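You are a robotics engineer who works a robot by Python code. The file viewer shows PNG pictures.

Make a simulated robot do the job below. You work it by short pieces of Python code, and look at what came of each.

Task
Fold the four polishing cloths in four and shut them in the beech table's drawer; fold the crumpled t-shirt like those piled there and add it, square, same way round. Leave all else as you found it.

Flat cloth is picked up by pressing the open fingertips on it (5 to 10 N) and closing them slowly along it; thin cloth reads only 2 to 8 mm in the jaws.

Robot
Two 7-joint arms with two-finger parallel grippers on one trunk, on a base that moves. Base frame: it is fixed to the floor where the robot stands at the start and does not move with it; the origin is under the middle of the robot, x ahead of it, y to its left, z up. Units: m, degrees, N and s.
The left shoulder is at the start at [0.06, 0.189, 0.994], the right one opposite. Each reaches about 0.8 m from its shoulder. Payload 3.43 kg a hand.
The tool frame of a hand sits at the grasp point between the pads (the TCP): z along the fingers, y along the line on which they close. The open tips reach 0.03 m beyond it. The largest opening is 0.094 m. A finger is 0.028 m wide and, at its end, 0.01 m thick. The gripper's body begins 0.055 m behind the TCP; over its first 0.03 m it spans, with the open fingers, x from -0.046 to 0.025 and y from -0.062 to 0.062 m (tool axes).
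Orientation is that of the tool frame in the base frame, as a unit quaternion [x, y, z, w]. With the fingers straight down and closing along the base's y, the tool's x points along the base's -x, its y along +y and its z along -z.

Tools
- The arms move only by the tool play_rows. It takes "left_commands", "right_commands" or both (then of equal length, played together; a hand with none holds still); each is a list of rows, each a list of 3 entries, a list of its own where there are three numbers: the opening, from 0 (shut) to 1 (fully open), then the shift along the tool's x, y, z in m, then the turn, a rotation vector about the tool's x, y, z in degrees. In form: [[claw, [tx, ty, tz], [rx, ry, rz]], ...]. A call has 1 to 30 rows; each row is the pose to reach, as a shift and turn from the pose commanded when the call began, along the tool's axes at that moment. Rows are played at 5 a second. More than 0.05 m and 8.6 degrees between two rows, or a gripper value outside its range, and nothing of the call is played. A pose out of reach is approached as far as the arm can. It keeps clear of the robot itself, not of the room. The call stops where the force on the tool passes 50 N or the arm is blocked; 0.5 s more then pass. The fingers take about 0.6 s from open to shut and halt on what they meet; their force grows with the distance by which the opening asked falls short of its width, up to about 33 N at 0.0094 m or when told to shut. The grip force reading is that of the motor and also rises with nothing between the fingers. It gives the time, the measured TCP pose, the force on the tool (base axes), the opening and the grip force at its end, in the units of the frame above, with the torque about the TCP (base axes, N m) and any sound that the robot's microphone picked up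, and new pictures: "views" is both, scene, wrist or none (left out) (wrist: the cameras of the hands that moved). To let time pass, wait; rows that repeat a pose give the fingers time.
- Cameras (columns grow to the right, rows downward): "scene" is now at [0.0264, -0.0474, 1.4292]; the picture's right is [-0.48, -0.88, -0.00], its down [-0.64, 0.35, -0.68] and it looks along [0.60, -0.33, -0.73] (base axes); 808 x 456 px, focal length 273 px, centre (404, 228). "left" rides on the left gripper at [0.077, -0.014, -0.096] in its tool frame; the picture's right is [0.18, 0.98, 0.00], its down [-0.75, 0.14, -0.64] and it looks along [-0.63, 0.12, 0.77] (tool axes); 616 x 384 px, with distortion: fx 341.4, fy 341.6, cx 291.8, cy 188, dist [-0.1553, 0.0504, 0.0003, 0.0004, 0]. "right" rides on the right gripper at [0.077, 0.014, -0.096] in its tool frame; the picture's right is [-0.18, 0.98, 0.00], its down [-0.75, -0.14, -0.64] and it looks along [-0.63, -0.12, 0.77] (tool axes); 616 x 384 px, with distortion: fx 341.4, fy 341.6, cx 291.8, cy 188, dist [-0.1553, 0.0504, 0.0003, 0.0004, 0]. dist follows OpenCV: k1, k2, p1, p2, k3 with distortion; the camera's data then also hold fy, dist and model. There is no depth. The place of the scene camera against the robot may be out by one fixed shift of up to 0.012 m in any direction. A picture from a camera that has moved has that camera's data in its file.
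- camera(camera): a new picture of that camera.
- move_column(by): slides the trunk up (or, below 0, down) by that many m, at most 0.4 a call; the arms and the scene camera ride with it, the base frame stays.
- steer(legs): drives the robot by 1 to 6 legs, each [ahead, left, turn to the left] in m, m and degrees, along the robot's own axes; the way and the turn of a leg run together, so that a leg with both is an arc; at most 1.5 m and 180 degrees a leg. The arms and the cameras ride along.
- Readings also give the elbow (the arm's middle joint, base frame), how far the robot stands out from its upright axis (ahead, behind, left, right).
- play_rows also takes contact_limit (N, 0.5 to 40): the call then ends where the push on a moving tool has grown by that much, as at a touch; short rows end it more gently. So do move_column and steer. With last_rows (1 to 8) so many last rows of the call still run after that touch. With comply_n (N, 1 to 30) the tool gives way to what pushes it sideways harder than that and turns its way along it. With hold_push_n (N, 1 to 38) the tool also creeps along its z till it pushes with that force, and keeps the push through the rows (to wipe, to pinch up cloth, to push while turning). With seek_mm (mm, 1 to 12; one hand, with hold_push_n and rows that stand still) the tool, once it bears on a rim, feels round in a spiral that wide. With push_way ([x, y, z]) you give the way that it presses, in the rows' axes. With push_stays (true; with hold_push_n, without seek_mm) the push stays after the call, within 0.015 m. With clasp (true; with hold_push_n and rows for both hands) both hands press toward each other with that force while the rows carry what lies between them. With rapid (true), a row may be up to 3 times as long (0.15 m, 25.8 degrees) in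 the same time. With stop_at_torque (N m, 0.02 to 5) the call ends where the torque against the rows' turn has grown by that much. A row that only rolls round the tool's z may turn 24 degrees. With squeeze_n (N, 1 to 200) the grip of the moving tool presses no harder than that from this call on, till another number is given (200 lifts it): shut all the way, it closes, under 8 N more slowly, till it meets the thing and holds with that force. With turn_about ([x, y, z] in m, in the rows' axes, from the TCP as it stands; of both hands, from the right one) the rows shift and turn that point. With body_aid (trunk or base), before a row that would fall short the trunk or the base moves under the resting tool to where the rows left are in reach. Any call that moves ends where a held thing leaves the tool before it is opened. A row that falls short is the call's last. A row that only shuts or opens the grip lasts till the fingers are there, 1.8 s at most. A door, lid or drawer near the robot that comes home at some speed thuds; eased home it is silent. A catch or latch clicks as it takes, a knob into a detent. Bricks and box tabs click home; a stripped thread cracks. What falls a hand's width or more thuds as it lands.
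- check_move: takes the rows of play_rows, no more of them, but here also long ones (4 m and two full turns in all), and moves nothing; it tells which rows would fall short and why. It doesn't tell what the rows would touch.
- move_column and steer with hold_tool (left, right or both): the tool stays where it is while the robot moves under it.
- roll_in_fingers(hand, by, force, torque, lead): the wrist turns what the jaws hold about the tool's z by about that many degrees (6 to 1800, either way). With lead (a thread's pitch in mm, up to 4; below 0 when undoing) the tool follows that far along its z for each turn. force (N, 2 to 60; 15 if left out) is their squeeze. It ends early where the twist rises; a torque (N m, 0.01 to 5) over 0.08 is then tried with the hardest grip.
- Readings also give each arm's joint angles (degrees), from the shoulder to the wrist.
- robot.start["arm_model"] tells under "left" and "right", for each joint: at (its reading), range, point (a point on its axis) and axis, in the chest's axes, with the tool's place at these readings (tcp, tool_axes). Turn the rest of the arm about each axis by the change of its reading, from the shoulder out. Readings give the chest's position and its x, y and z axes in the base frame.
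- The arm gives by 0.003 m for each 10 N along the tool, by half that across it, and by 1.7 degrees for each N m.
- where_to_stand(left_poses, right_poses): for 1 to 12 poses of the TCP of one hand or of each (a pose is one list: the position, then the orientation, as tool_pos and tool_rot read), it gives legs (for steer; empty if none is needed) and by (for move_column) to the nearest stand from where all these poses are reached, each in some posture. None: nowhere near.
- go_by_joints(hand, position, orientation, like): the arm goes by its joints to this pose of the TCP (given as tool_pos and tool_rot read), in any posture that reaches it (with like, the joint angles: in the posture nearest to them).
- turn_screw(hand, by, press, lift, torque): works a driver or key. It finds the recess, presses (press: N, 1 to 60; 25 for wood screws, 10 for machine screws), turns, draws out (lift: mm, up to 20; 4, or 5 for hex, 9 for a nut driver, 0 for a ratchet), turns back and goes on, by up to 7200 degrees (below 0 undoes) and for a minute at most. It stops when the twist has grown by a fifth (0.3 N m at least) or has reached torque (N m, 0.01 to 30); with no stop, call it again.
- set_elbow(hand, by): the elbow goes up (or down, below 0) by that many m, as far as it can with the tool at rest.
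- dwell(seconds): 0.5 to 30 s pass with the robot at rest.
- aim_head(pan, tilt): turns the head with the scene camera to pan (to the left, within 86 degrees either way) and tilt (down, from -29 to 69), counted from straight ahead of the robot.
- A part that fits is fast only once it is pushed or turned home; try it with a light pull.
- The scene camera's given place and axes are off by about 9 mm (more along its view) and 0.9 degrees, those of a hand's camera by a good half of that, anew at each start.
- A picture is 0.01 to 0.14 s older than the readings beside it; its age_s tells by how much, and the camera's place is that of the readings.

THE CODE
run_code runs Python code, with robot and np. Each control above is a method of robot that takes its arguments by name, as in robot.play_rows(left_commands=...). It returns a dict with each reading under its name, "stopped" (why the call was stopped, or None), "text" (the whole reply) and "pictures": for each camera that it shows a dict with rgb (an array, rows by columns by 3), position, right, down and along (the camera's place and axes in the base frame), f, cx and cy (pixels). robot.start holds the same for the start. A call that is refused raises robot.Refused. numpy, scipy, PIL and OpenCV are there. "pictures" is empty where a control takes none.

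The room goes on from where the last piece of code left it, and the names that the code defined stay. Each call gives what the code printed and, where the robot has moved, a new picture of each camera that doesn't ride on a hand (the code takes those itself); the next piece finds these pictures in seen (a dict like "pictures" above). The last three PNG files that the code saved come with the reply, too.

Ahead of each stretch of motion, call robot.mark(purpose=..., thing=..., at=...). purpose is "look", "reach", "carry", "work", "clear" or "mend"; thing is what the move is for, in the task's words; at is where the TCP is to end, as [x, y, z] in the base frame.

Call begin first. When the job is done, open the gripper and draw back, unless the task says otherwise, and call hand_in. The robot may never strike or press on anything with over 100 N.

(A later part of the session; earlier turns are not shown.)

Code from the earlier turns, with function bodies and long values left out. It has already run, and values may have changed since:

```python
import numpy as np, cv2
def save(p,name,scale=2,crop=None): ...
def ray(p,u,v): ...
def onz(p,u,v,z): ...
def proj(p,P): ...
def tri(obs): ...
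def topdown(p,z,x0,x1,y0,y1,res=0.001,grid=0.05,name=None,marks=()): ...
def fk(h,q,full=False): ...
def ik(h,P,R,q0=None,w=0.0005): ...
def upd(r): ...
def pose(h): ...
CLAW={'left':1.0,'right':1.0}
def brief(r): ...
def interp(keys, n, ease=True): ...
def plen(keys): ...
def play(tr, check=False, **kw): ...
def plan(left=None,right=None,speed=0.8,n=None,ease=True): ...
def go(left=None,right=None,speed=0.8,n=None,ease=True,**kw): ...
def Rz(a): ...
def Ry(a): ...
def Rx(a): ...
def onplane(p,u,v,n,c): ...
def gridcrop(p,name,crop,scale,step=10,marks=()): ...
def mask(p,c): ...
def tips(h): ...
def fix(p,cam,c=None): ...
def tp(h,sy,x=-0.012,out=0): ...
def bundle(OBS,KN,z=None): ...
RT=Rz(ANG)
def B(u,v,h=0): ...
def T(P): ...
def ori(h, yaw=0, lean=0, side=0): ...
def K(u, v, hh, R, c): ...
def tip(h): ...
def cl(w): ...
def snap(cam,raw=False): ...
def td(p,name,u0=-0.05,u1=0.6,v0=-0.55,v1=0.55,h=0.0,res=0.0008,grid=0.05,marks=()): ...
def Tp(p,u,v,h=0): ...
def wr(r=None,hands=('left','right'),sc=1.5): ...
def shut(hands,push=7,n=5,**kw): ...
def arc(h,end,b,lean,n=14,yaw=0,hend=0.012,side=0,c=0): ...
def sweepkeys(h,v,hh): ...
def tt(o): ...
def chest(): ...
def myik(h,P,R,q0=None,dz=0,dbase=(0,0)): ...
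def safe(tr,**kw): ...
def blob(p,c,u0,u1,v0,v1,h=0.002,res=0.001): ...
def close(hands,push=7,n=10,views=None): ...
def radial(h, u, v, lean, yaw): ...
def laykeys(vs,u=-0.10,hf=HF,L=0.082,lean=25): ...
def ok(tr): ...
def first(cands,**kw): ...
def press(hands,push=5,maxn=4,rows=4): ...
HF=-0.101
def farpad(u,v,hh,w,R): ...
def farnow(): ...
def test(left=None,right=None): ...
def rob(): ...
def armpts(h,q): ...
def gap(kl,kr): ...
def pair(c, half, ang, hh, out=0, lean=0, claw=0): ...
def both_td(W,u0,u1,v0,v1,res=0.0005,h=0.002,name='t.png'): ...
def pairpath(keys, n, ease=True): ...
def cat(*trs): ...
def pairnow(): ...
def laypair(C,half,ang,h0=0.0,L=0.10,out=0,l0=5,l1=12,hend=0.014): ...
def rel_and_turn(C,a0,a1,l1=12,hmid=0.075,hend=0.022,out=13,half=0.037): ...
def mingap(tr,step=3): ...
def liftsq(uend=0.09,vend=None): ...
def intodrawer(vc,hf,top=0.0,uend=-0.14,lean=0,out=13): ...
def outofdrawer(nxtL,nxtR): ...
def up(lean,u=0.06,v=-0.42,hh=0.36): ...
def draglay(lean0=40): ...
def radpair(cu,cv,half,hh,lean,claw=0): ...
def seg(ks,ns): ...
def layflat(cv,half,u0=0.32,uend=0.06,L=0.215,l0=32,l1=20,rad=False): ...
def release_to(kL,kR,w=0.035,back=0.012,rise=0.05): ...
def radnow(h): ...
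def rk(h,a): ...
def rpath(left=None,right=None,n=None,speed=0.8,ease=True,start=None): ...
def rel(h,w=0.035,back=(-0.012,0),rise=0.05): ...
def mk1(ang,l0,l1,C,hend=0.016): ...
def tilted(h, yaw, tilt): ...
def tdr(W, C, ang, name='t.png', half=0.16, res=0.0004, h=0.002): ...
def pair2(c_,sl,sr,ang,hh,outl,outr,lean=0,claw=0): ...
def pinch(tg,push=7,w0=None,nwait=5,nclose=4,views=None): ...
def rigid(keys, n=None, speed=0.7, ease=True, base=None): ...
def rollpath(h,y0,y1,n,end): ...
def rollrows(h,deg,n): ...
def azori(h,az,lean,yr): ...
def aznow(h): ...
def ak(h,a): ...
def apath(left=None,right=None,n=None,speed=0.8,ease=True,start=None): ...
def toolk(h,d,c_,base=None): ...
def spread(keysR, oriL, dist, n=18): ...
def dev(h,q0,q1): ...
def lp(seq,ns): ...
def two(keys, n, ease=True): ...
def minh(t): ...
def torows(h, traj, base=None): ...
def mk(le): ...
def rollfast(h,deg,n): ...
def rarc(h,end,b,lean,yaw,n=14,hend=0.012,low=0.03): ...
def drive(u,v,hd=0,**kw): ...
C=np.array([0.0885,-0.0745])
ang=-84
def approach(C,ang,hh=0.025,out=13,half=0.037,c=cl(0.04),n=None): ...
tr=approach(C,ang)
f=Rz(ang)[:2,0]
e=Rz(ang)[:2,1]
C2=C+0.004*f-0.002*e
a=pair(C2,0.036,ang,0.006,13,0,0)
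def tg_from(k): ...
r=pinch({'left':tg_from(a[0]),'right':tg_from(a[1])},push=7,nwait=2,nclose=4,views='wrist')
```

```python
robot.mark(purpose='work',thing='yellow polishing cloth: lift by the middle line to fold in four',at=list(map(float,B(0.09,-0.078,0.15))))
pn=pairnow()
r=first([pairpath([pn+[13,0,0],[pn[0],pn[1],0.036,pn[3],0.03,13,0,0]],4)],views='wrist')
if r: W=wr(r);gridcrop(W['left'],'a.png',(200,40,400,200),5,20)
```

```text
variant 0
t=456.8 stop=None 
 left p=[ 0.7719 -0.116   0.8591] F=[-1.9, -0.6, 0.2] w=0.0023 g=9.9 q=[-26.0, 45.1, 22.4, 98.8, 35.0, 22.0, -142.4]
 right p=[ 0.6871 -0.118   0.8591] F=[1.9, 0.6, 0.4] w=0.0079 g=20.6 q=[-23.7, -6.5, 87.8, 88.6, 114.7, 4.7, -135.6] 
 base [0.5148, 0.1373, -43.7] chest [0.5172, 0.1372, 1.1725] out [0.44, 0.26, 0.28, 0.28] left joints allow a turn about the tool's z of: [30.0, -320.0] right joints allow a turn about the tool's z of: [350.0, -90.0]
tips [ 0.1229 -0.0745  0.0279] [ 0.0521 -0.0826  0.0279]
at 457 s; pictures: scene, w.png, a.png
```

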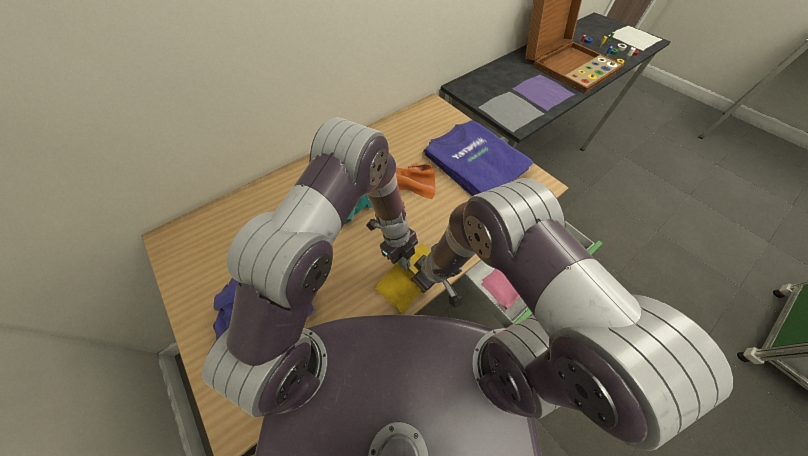

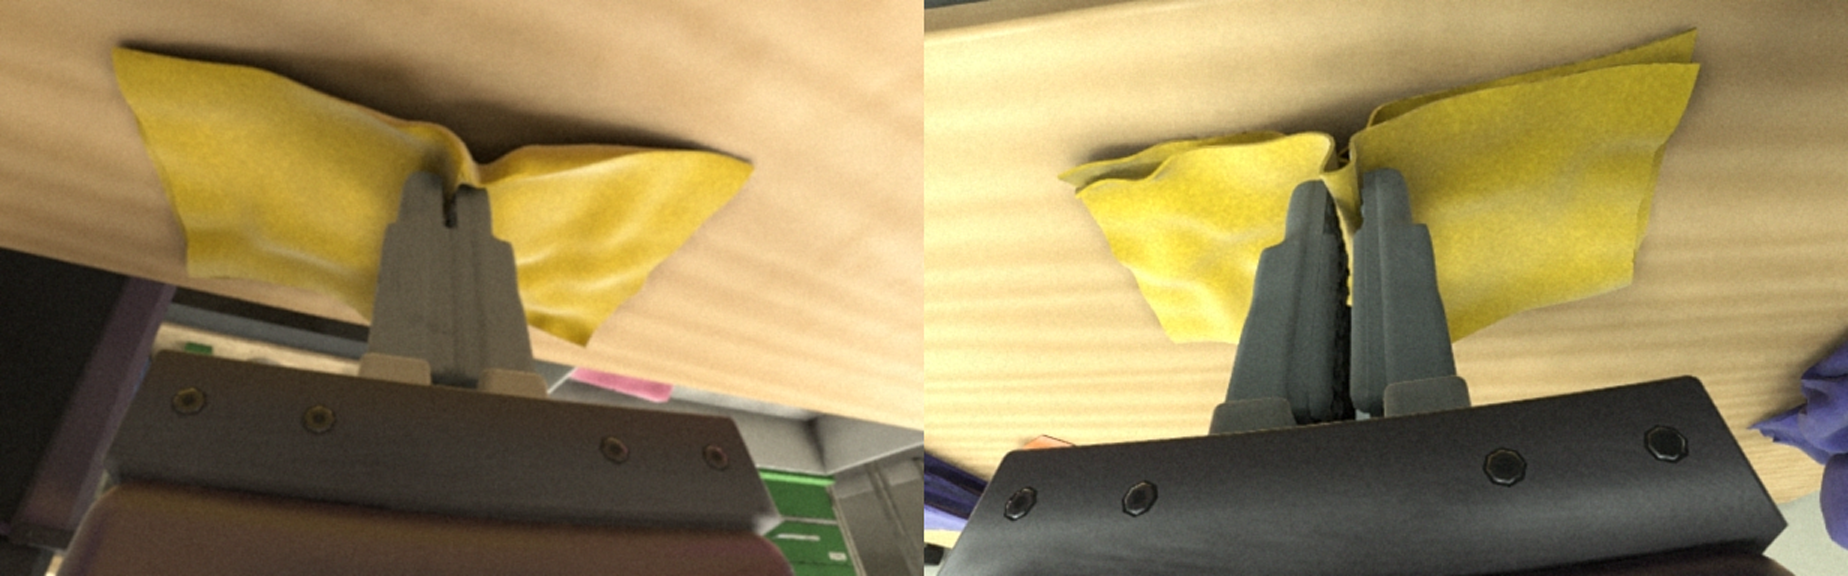

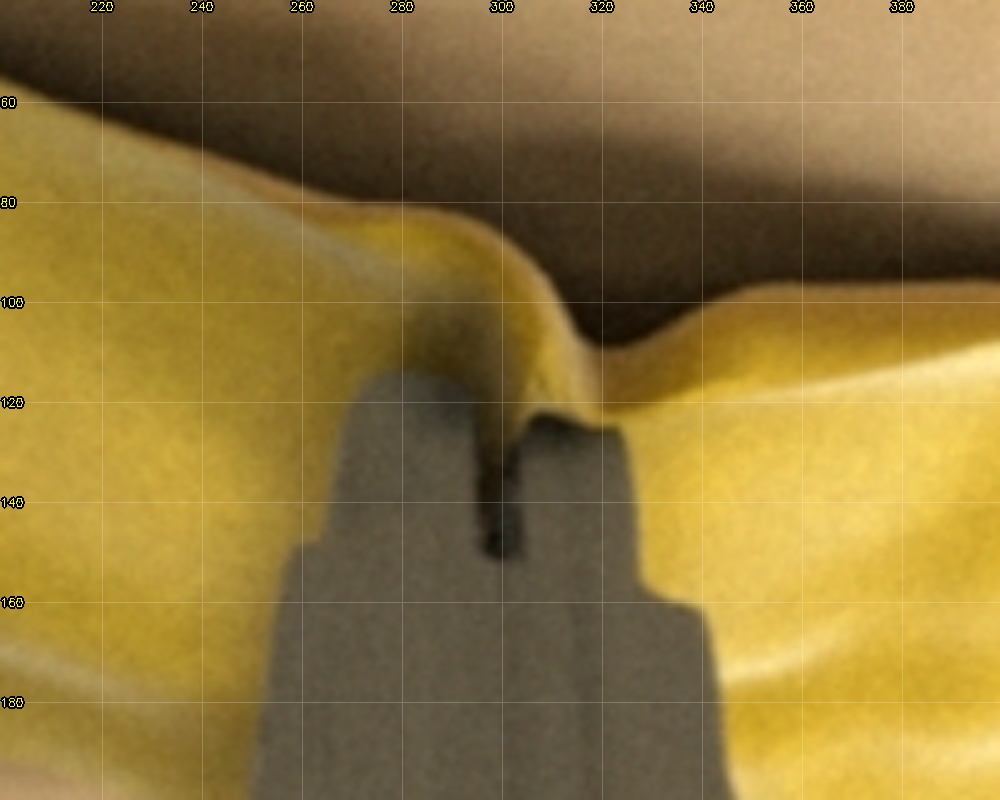

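```python
def relpt(x,y=0):
    p=rob();return p[:2]+Rz(p[2])[:2,:2]@np.array([x,y])
pn=pairnow();hd=rob()[2];E_=relpt(0.46);hf=0.0355
cands=[pairpath([pn+[13,0,0],[pn[0]+0.003,pn[1]-0.003,hf,pn[3],0.07,13,0,0],[*(0.65*np.array(pn[:2])+0.35*E_),hf,pn[3]+k_,0.125,13,0,0],[*E_,hf,hd,0.15,13,0,0]],16) for k_ in(8,16,0)]
print([mingap(t) for t in cands])
r=first(cands,views='both')
if r: W=wr(r);S=fix(r['pictures']['scene'],'scene');save(S,'s.png',6,(330,160,480,280))
```

```text
[np.float64(0.023), np.float64(0.025), np.float64(0.023)]
variant 0
t=460.7 stop=None 
 left p=[ 0.8765 -0.1506  0.9806] F=[-0.9, -0.5, 0.1] w=0.0023 g=10.8 q=[-14.3, 35.3, 11.4, 99.2, 23.7, 33.1, -95.7]
 right p=[ 0.8182 -0.2114  0.981 ] F=[0.4, 0.8, 0.5] w=0.0079 g=20.0 q=[-13.9, 47.0, -11.9, 112.4, 24.7, 31.8, -96.9] 
 base [0.5148, 0.1373, -43.7] chest [0.518, 0.1367, 1.1721] out [0.51, 0.26, 0.27, 0.27] left joints allow a turn about the tool's z of: [80.0, -260.0] right joints allow a turn about the tool's z of: [270.0, -70.0]
tips [ 0.2327 -0.1044  0.1494] [ 0.1884 -0.1595  0.1498]
at 461 s; pictures: scene, w.png, s.png
```

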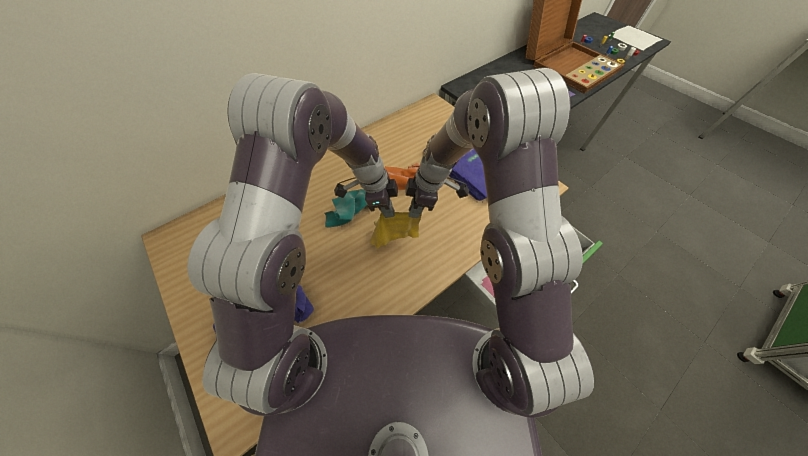

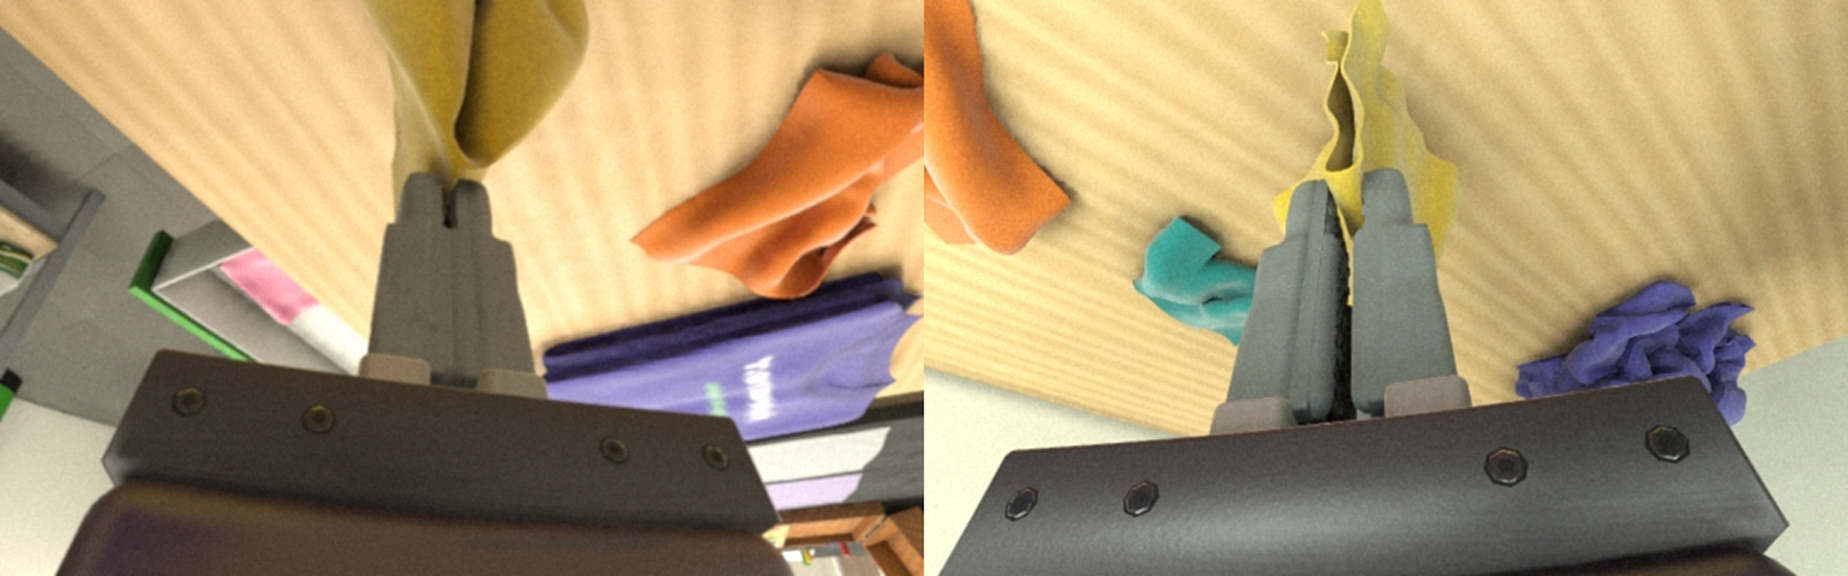

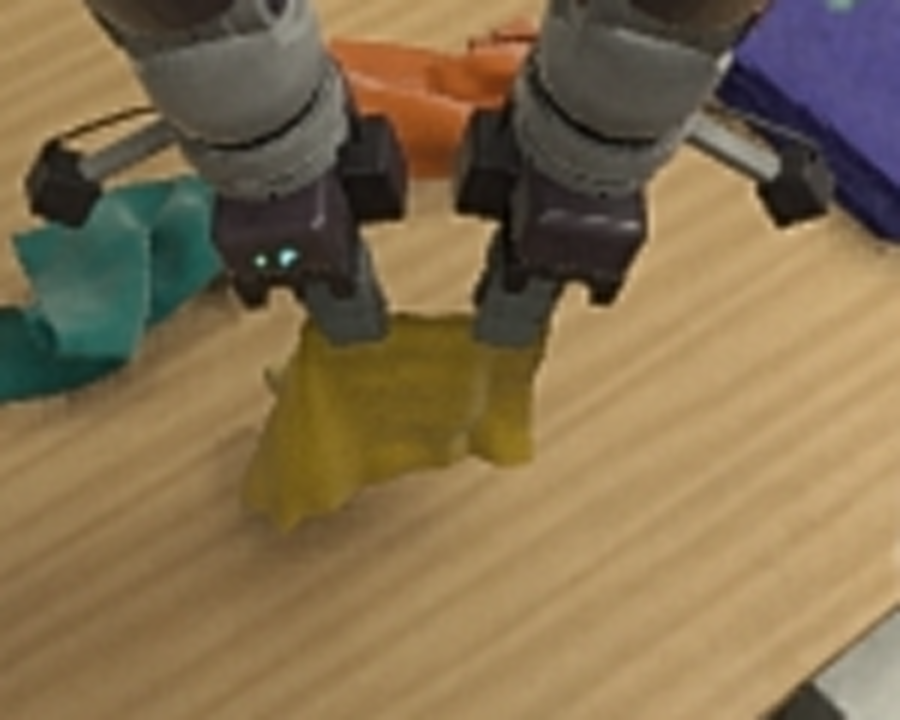

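```python
robot.mark(purpose='carry',thing='yellow polishing cloth into the drawer',at=list(map(float,B(-0.14,-0.55,HF+0.045))))
r=drive(-0.435,-0.55,0);brief(r);print(pairnow())
W=wr(None);S=snap('scene');save(S,'s.png',4,(290,140,530,340))
```

```text
stopped None rob [-0.4359 -0.542  -0.6   ]
t=465.2 stop=None 
 left p=[ 0.6323 -0.5354  0.9805] F=[-0.2, -1.1, 0.2] w=0.0023 g=10.3 q=[-14.3, 35.3, 11.4, 99.2, 23.6, 33.2, -95.7]
 right p=[ 0.6237 -0.6193  0.9806] F=[0.0, 0.9, 0.5] w=0.0030 g=4.6 q=[-13.9, 47.0, -11.9, 112.5, 24.8, 31.8, -96.9] 
 base [0.1676, -0.5331, -5.6] chest [0.1723, -0.533, 1.1722] out [0.51, 0.26, 0.27, 0.27]
[np.float64(0.026486946686133772), np.float64(-0.5459880641546682), np.float64(0.03537845621929795), np.float64(-0.8976740139494527), np.float64(0.14932910552615256)]
at 465 s; pictures: scene, w.png, s.png
```

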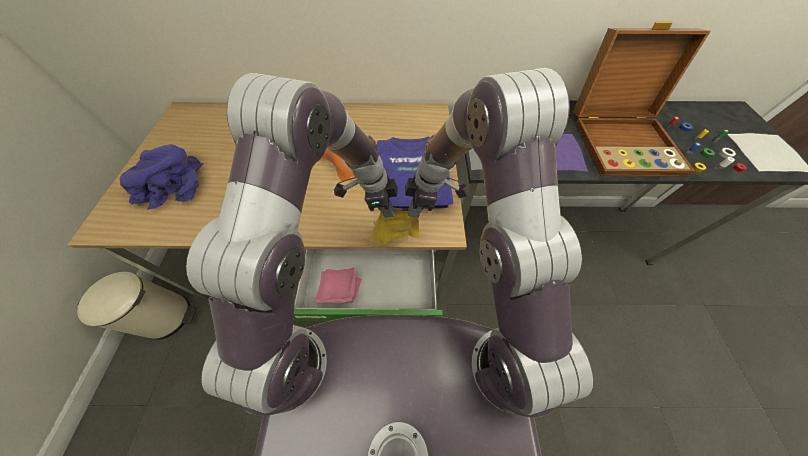

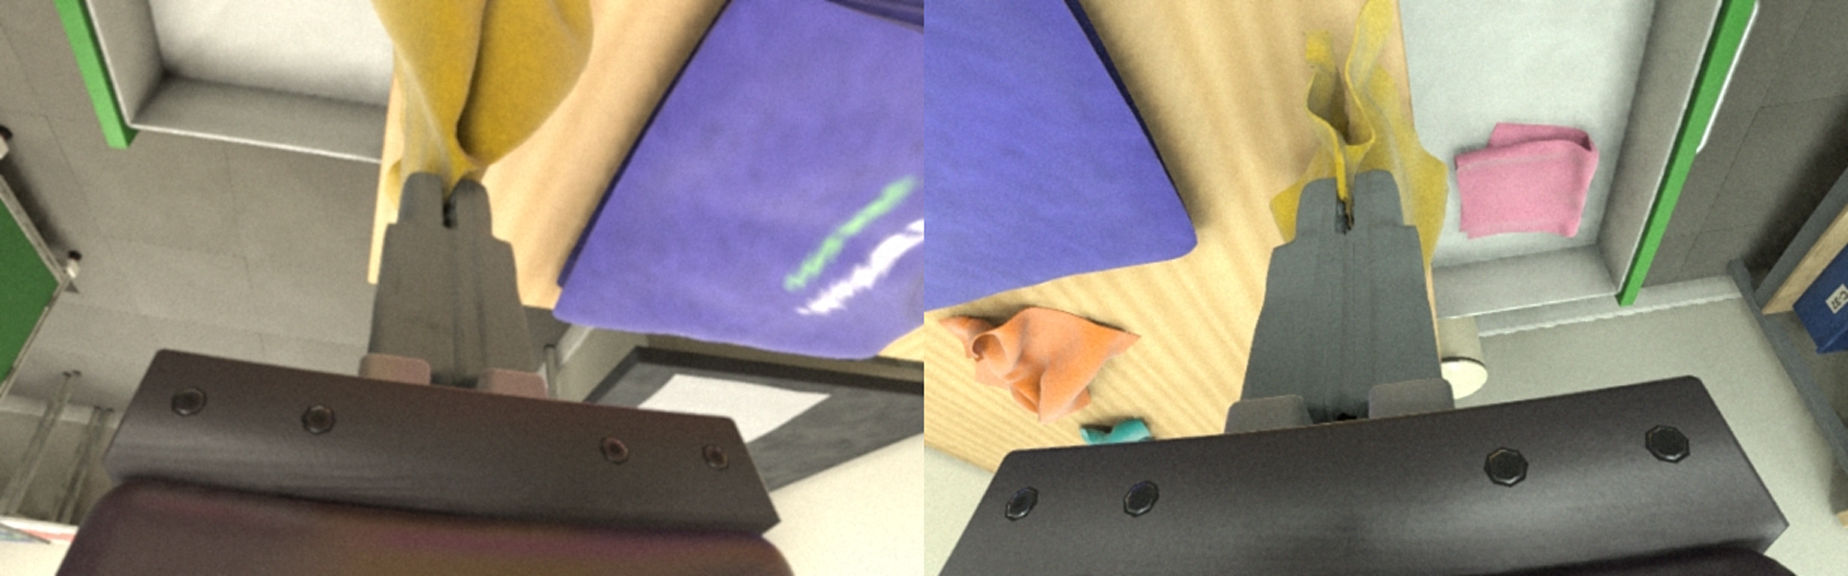

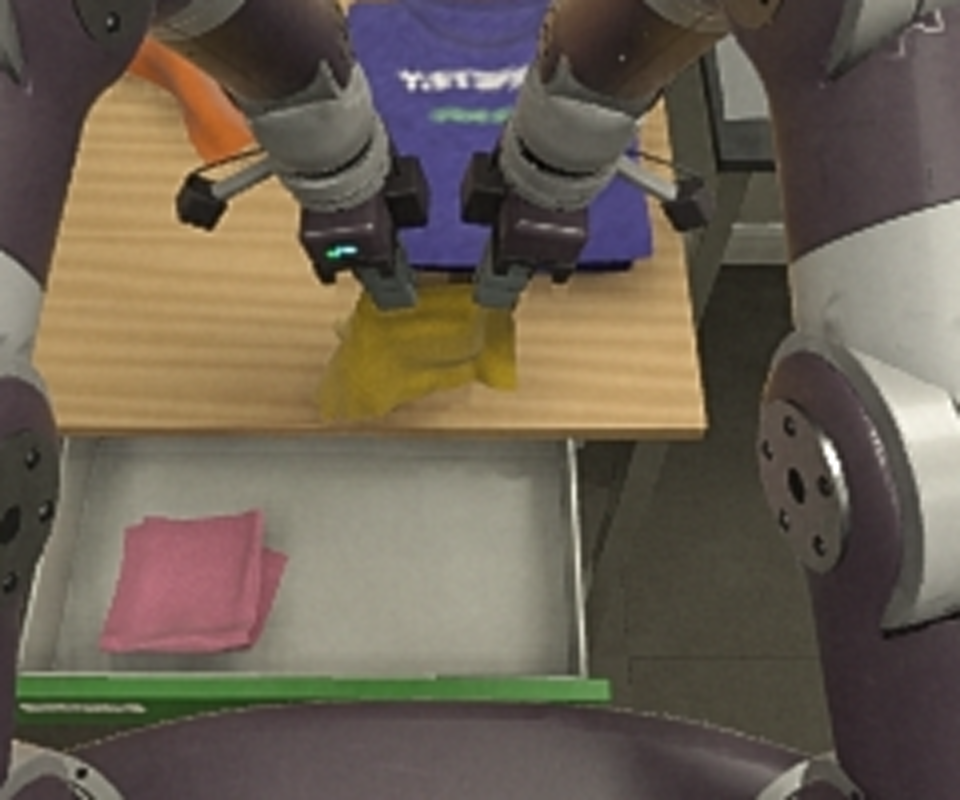

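```python
W=wr(None);gridcrop(W['right'],'a.png',(200,0,370,170),6,20);print(robot.camera(camera='right')['text'][:700])
```

```text
taken
at 465 s; pictures: w.png, a.png
```

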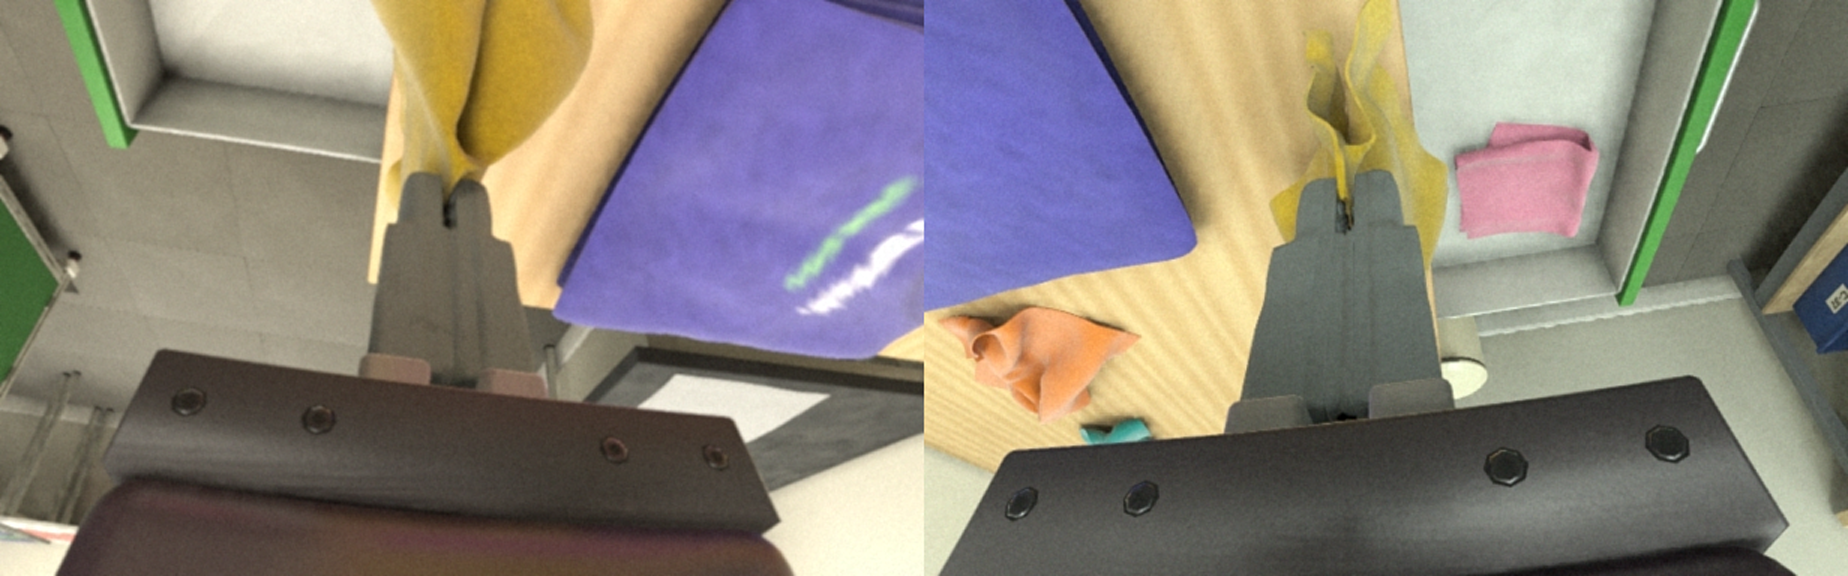

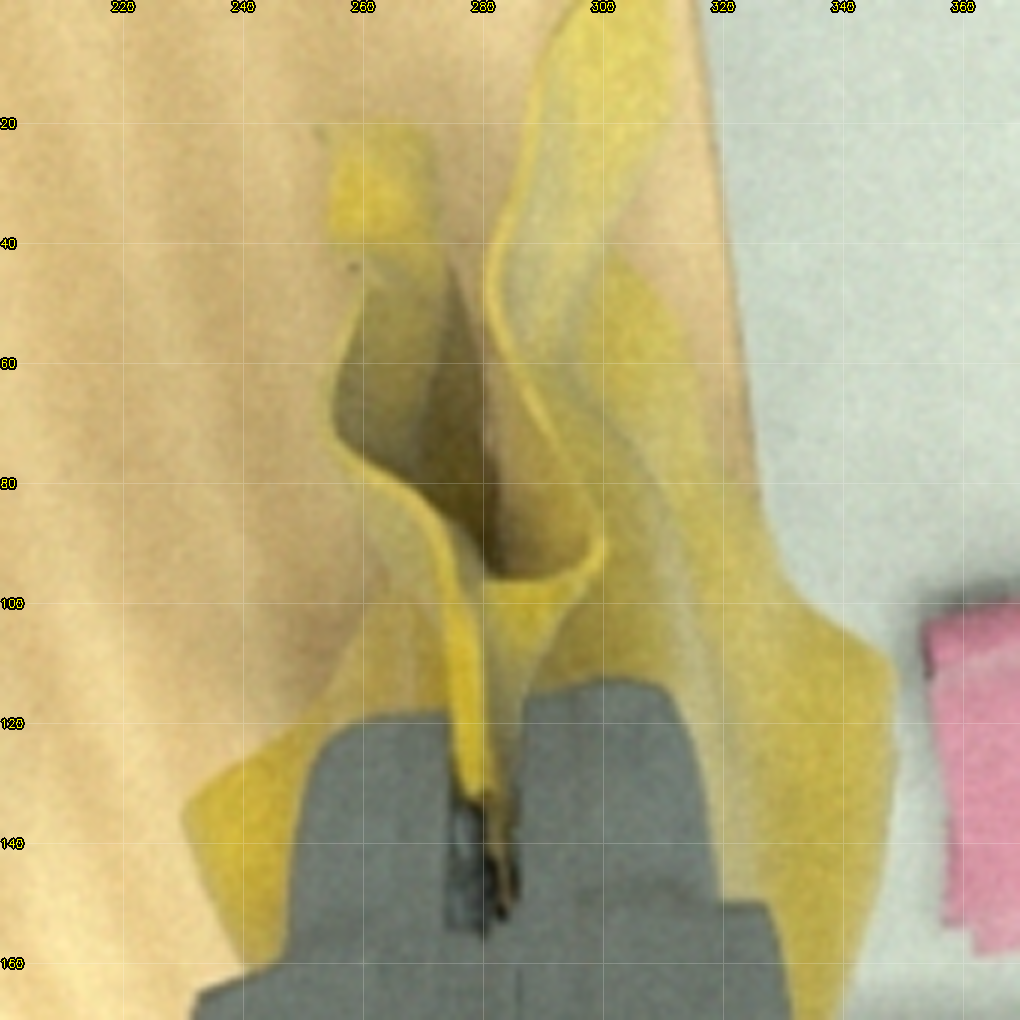

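```python
robot.mark(purpose='mend',thing='yellow polishing cloth: bring the sagged inner layer back in line',at=list(map(float,B(0.06,-0.53,0.22))))
def tiltpath(th,end,n,base=None):
    base=base or {h:pose(h) for h in('left','right')};mid=np.mean([P+0.03*R[:,2] for P,R in base.values()],0);out={h:[] for h in base}
    for t in np.arange(1,n+1)/n:
        t=0.6*t+0.4*(3*t*t-2*t**3);Rr=RT@Rx(th*t)@RT.T;m=mid+(B(*end)-mid)*t
        for h,(P,R) in base.items(): out[h].append((m+Rr@(P-mid),Rr@R,CLAW[h]))
    return out
c_=[tiltpath(th,(0.06,-0.52,0.17),9) for th in(38,32,26)]
r=first(c_,squeeze_n=200,views='both')
if r: W=wr(r);S=fix(r['pictures']['scene'],'scene');save(S,'s.png',7,(330,160,460,270));gridcrop(W['right'],'a.png',(180,0,400,170),5,20)
```

```text
0 left hand would fall short: row 8, 9 (row 8: joint 6 at its end (1 is at the shoulder); short by 0.009 m and 6.0 degrees; the last pose is in reach with the trunk moved by -0.1 m; with body_aid the robot looks for a place from which the rows are in reach)
1 left hand would fall short: row 9 (row 9: joint 6 at its end (1 is at the shoulder); short by 0.006 m and 3.0 degrees; another posture of the arm reaches the last pose; with body_aid the robot looks for a place from which the rows are in reach)
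variant 2
t=468.1 stop=None 
 left p=[ 0.6652 -0.5295  1.0168] F=[-0.1, -0.5, 0.2] w=0.0023 g=10.4 q=[-23.1, 42.3, 3.9, 86.0, -14.6, 53.9, -57.6]
 right p=[ 0.6581 -0.6038  0.9804] F=[-0.2, 0.5, 0.5] w=0.0030 g=4.4 q=[-4.7, 54.2, -10.1, 105.0, 60.3, 46.2, -134.5] 
 base [0.1676, -0.5331, -5.6] chest [0.1724, -0.534, 1.1724] out [0.55, 0.26, 0.28, 0.26] left joints allow a turn about the tool's z of: [110.0, -230.0] right joints allow a turn about the tool's z of: [300.0, -30.0]
tips [ 0.0594 -0.4884  0.1855] [ 0.0589 -0.5508  0.1551]
at 468 s; pictures: scene, w.png, s.png, a.png
```

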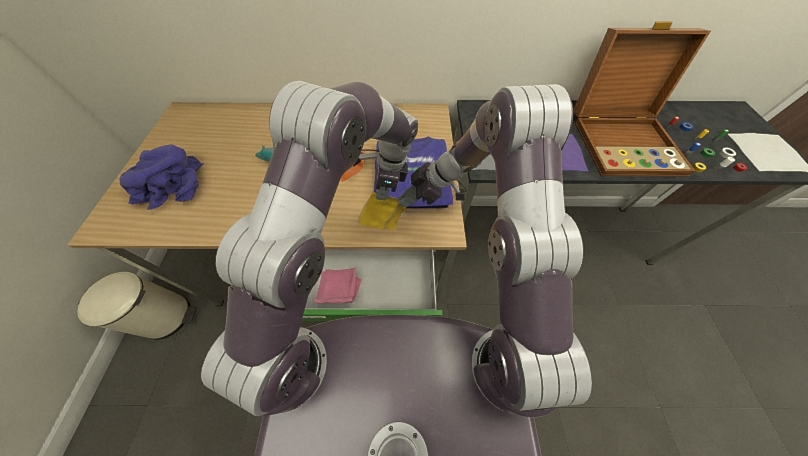

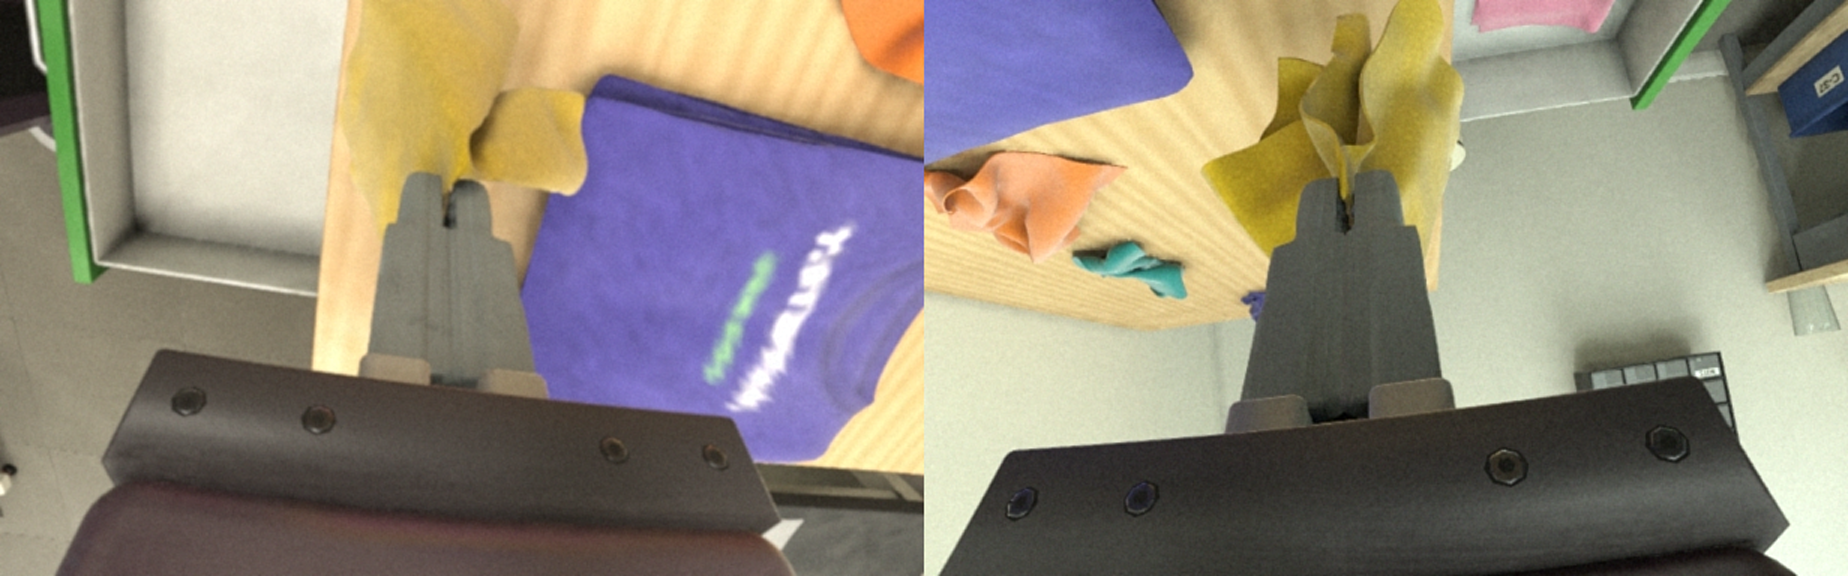

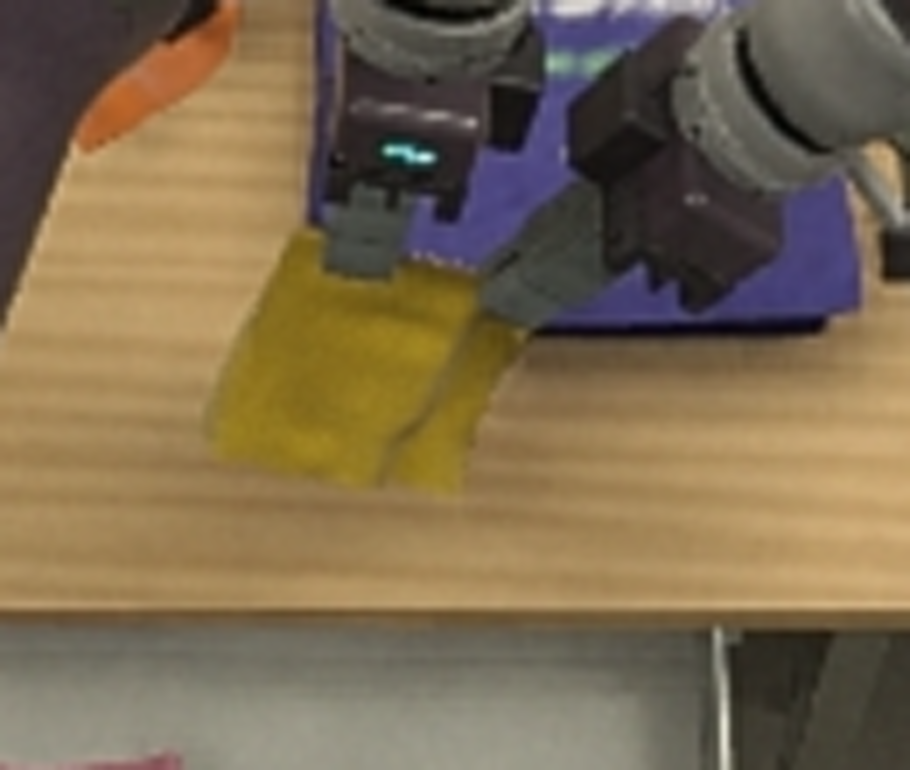

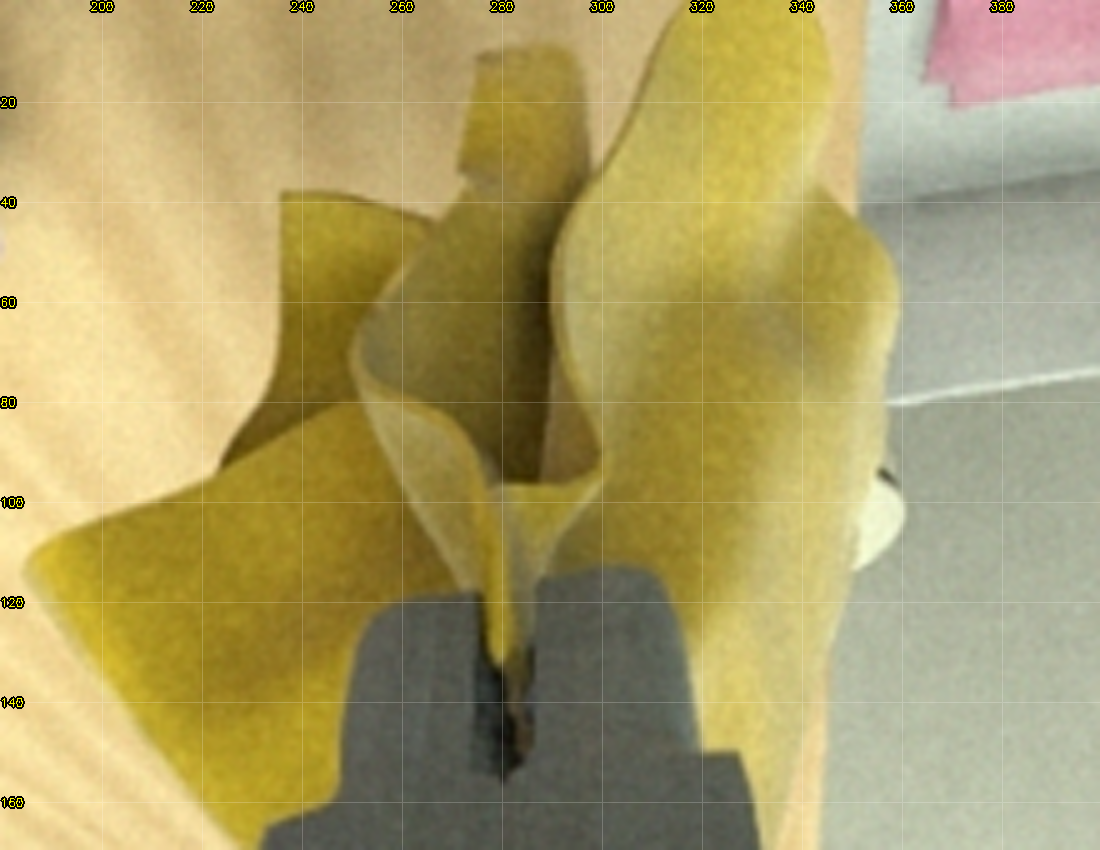

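```python
robot.mark(purpose='mend',thing='yellow polishing cloth: lay it on the table to refold',at=list(map(float,B(0.10,-0.08,0.045))))
r=drive(-0.30,-0.08,0);brief(r);pn=pairnow();print(pn,tip('left'),tip('right'))
t1=tiltpath(-26,(0.25,-0.085,0.135),7)
ks=[[0.25,-0.085,0.0355,pn[3],0.135,13,0,0],[0.225,-0.08,0.0355,0,0.095,13,0,0],[0.17,-0.07,0.0355,0,0.05,13,0,0],[0.10,-0.06,0.0355,0,0.016,13,0,0]]
r=first([cat(t1,pairpath(ks,13,False))],views='both')
if r: W=wr(r);S=fix(r['pictures']['scene'],'scene');save(S,'s.png',7,(330,180,460,290))
```

```text
stopped None rob [-0.2957 -0.0757 -0.7   ]
t=471.5 stop=None 
 left p=[ 0.8409 -0.0835  1.0166] F=[-0.2, -1.1, -0.2] w=0.0023 g=10.4 q=[-23.1, 42.4, 3.9, 85.9, -14.6, 53.9, -57.6]
 right p=[ 0.8329 -0.1577  0.9801] F=[-0.3, 0.7, 0.4] w=0.0030 g=3.8 q=[-4.7, 54.3, -10.1, 105.0, 60.3, 46.2, -134.5] 
 base [0.3479, -0.0808, -5.7] chest [0.3477, -0.0834, 1.1722] out [0.55, 0.26, 0.27, 0.27]
[np.float64(0.19495690933567744), np.float64(-0.05993033543940017), np.float64(0.03122254068114341), np.float64(-1.1560153946727916), np.float64(0.17009557609223722)] [ 0.1956 -0.0287  0.1854] [ 0.1943 -0.0911  0.1548]
variant 0
t=477.1 stop=None 
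 left p=[ 0.7481 -0.0563  0.847 ] F=[0.0, -3.4, 0.4] w=0.0023 g=10.5 q=[-12.7, 36.5, 39.1, 93.1, 57.9, 15.2, -133.3]
 right p=[ 0.7402 -0.1413  0.8474] F=[-0.1, 3.3, 0.4] w=0.0030 g=4.5 q=[-20.2, 52.6, 10.5, 107.7, 67.5, 13.1, -137.2] 
 base [0.3479, -0.0807, -5.7] chest [0.3477, -0.0815, 1.1723] out [0.45, 0.26, 0.27, 0.27] left joints allow a turn about the tool's z of: [70.0, -330.0] right joints allow a turn about the tool's z of: [310.0, -80.0]
tips [ 0.1008 -0.0233  0.0158] [ 0.1002 -0.0952  0.0161]
at 477 s; pictures: scene, w.png, s.png
```

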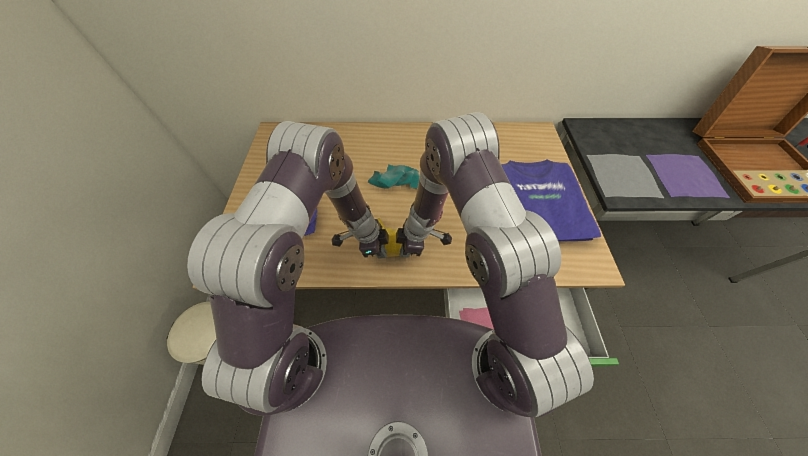

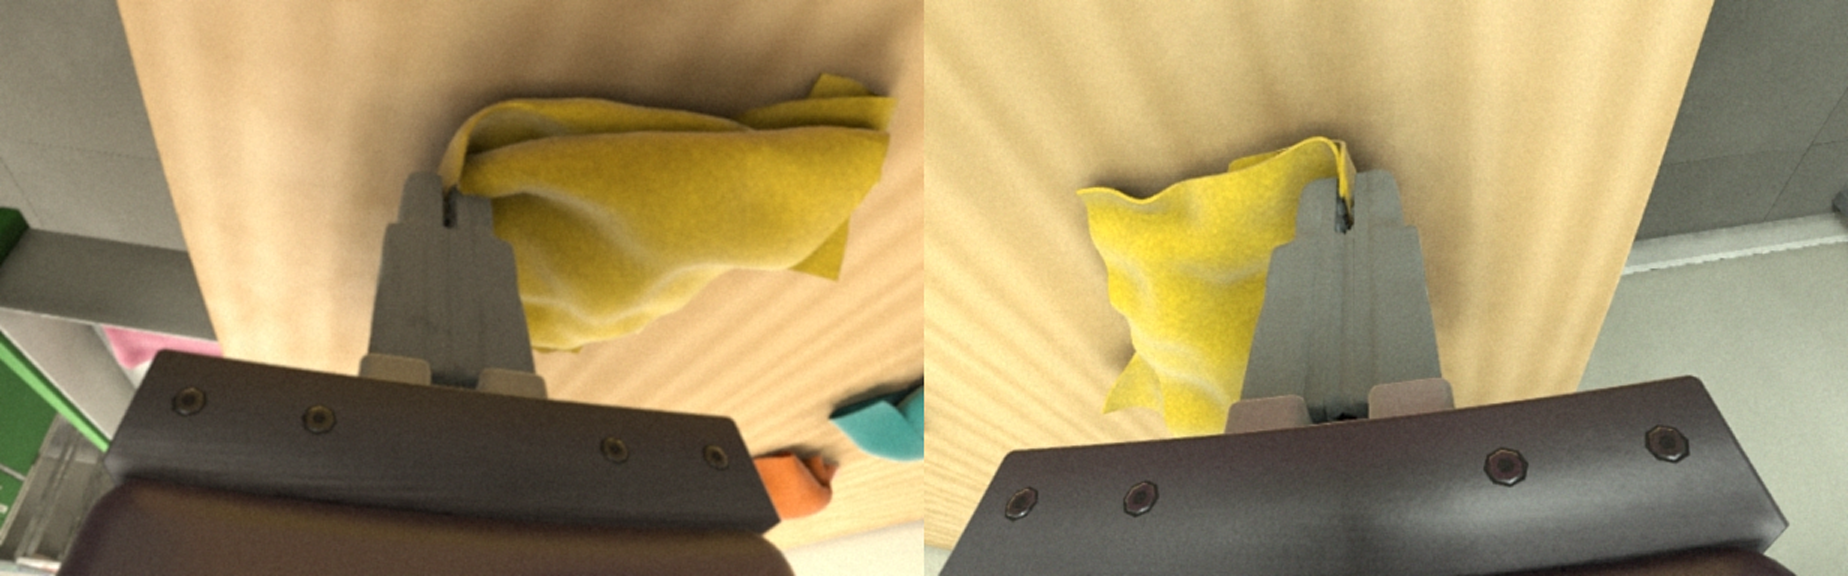

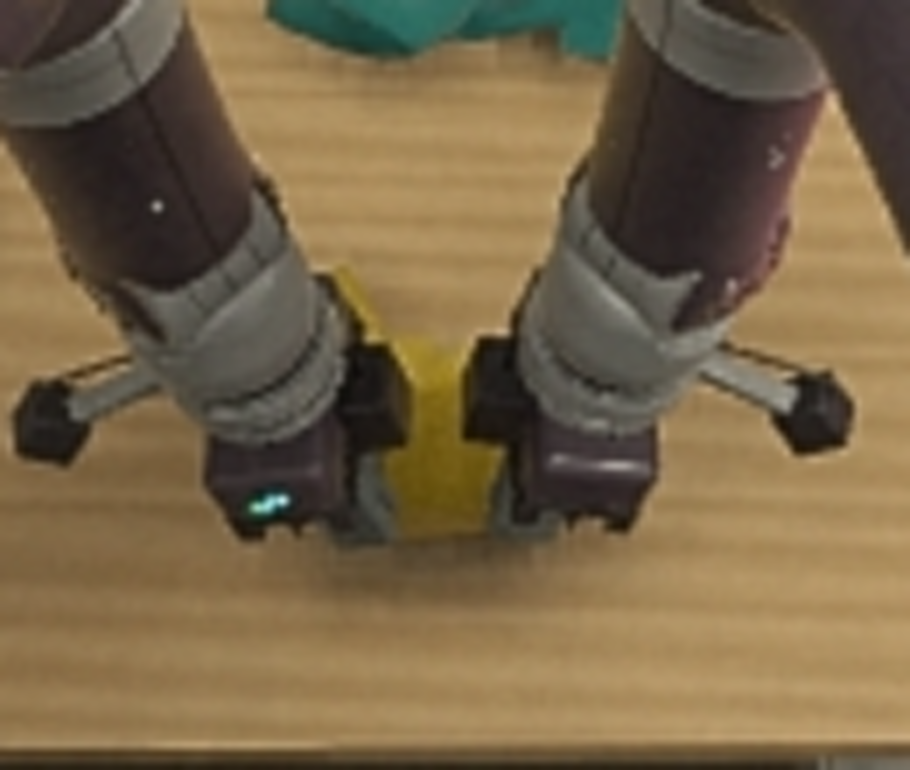

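```python
print('corner',Tp(W['right'],(1078-924)/1.5,189/1.5,0.0),Tp(W['right'],(1078-924)/1.5,189/1.5,0.015));Wold=W
robot.mark(purpose='reach',thing='yellow polishing cloth, free top corner',at=list(map(float,B(0.17,-0.12,0.12))))
pn=pairnow();c=cl(0.028)
a=pairpath([pn+[13,0,0],[pn[0]-0.003,pn[1],pn[2],0,pn[4]+0.004,13,0,c]],3,False)
b_=pairpath([[pn[0]-0.003,pn[1],pn[2],0,pn[4]+0.004,13,0,c],[pn[0]-0.008,pn[1],pn[2]+0.006,0,pn[4]+0.04,11,0,c]],2,False)
ks={'left':[b_['left'][-1],K(0.13,0.09,0.13,ori('left'),c)],'right':[b_['right'][-1],K(0.165,-0.135,0.09,ori('right'),cl(0.04))]}
r=first([cat(a,b_,{h:interp(k,6) for h,k in ks.items()})],views='both')
if r: W=wr(r);S=fix(r['pictures']['scene'],'scene');td(S,'t.png',0.04,0.30,-0.2,0.1,0.005,0.0003,0.02,marks=[tip('left'),tip('right')])
```

```text
corner [ 0.185 -0.111  0.   ] [ 0.1725 -0.1217  0.015 ]
variant 0
t=480.4 stop=None 
 left p=[0.7854 0.0465 0.9618] F=[0.0, -0.6, 0.1] w=0.0264 g=0.0 q=[-2.6, 32.3, 10.5, 112.7, 0.1, 24.2, -86.2]
 right p=[ 0.8006 -0.1801  0.9223] F=[-0.2, 0.8, 0.3] w=0.0370 g=0.1 q=[-18.9, 54.6, -9.4, 107.2, 0.0, 27.3, -71.9] 
 base [0.3479, -0.0807, -5.7] chest [0.3478, -0.0812, 1.1723] out [0.51, 0.26, 0.28, 0.27] left joints allow a turn about the tool's z of: [80.0, -260.0] right joints allow a turn about the tool's z of: [240.0, -100.0]
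tips [0.1292 0.0892 0.1298] [ 0.1641 -0.1352  0.0903]
at 480 s; pictures: scene, w.png, t.png
```

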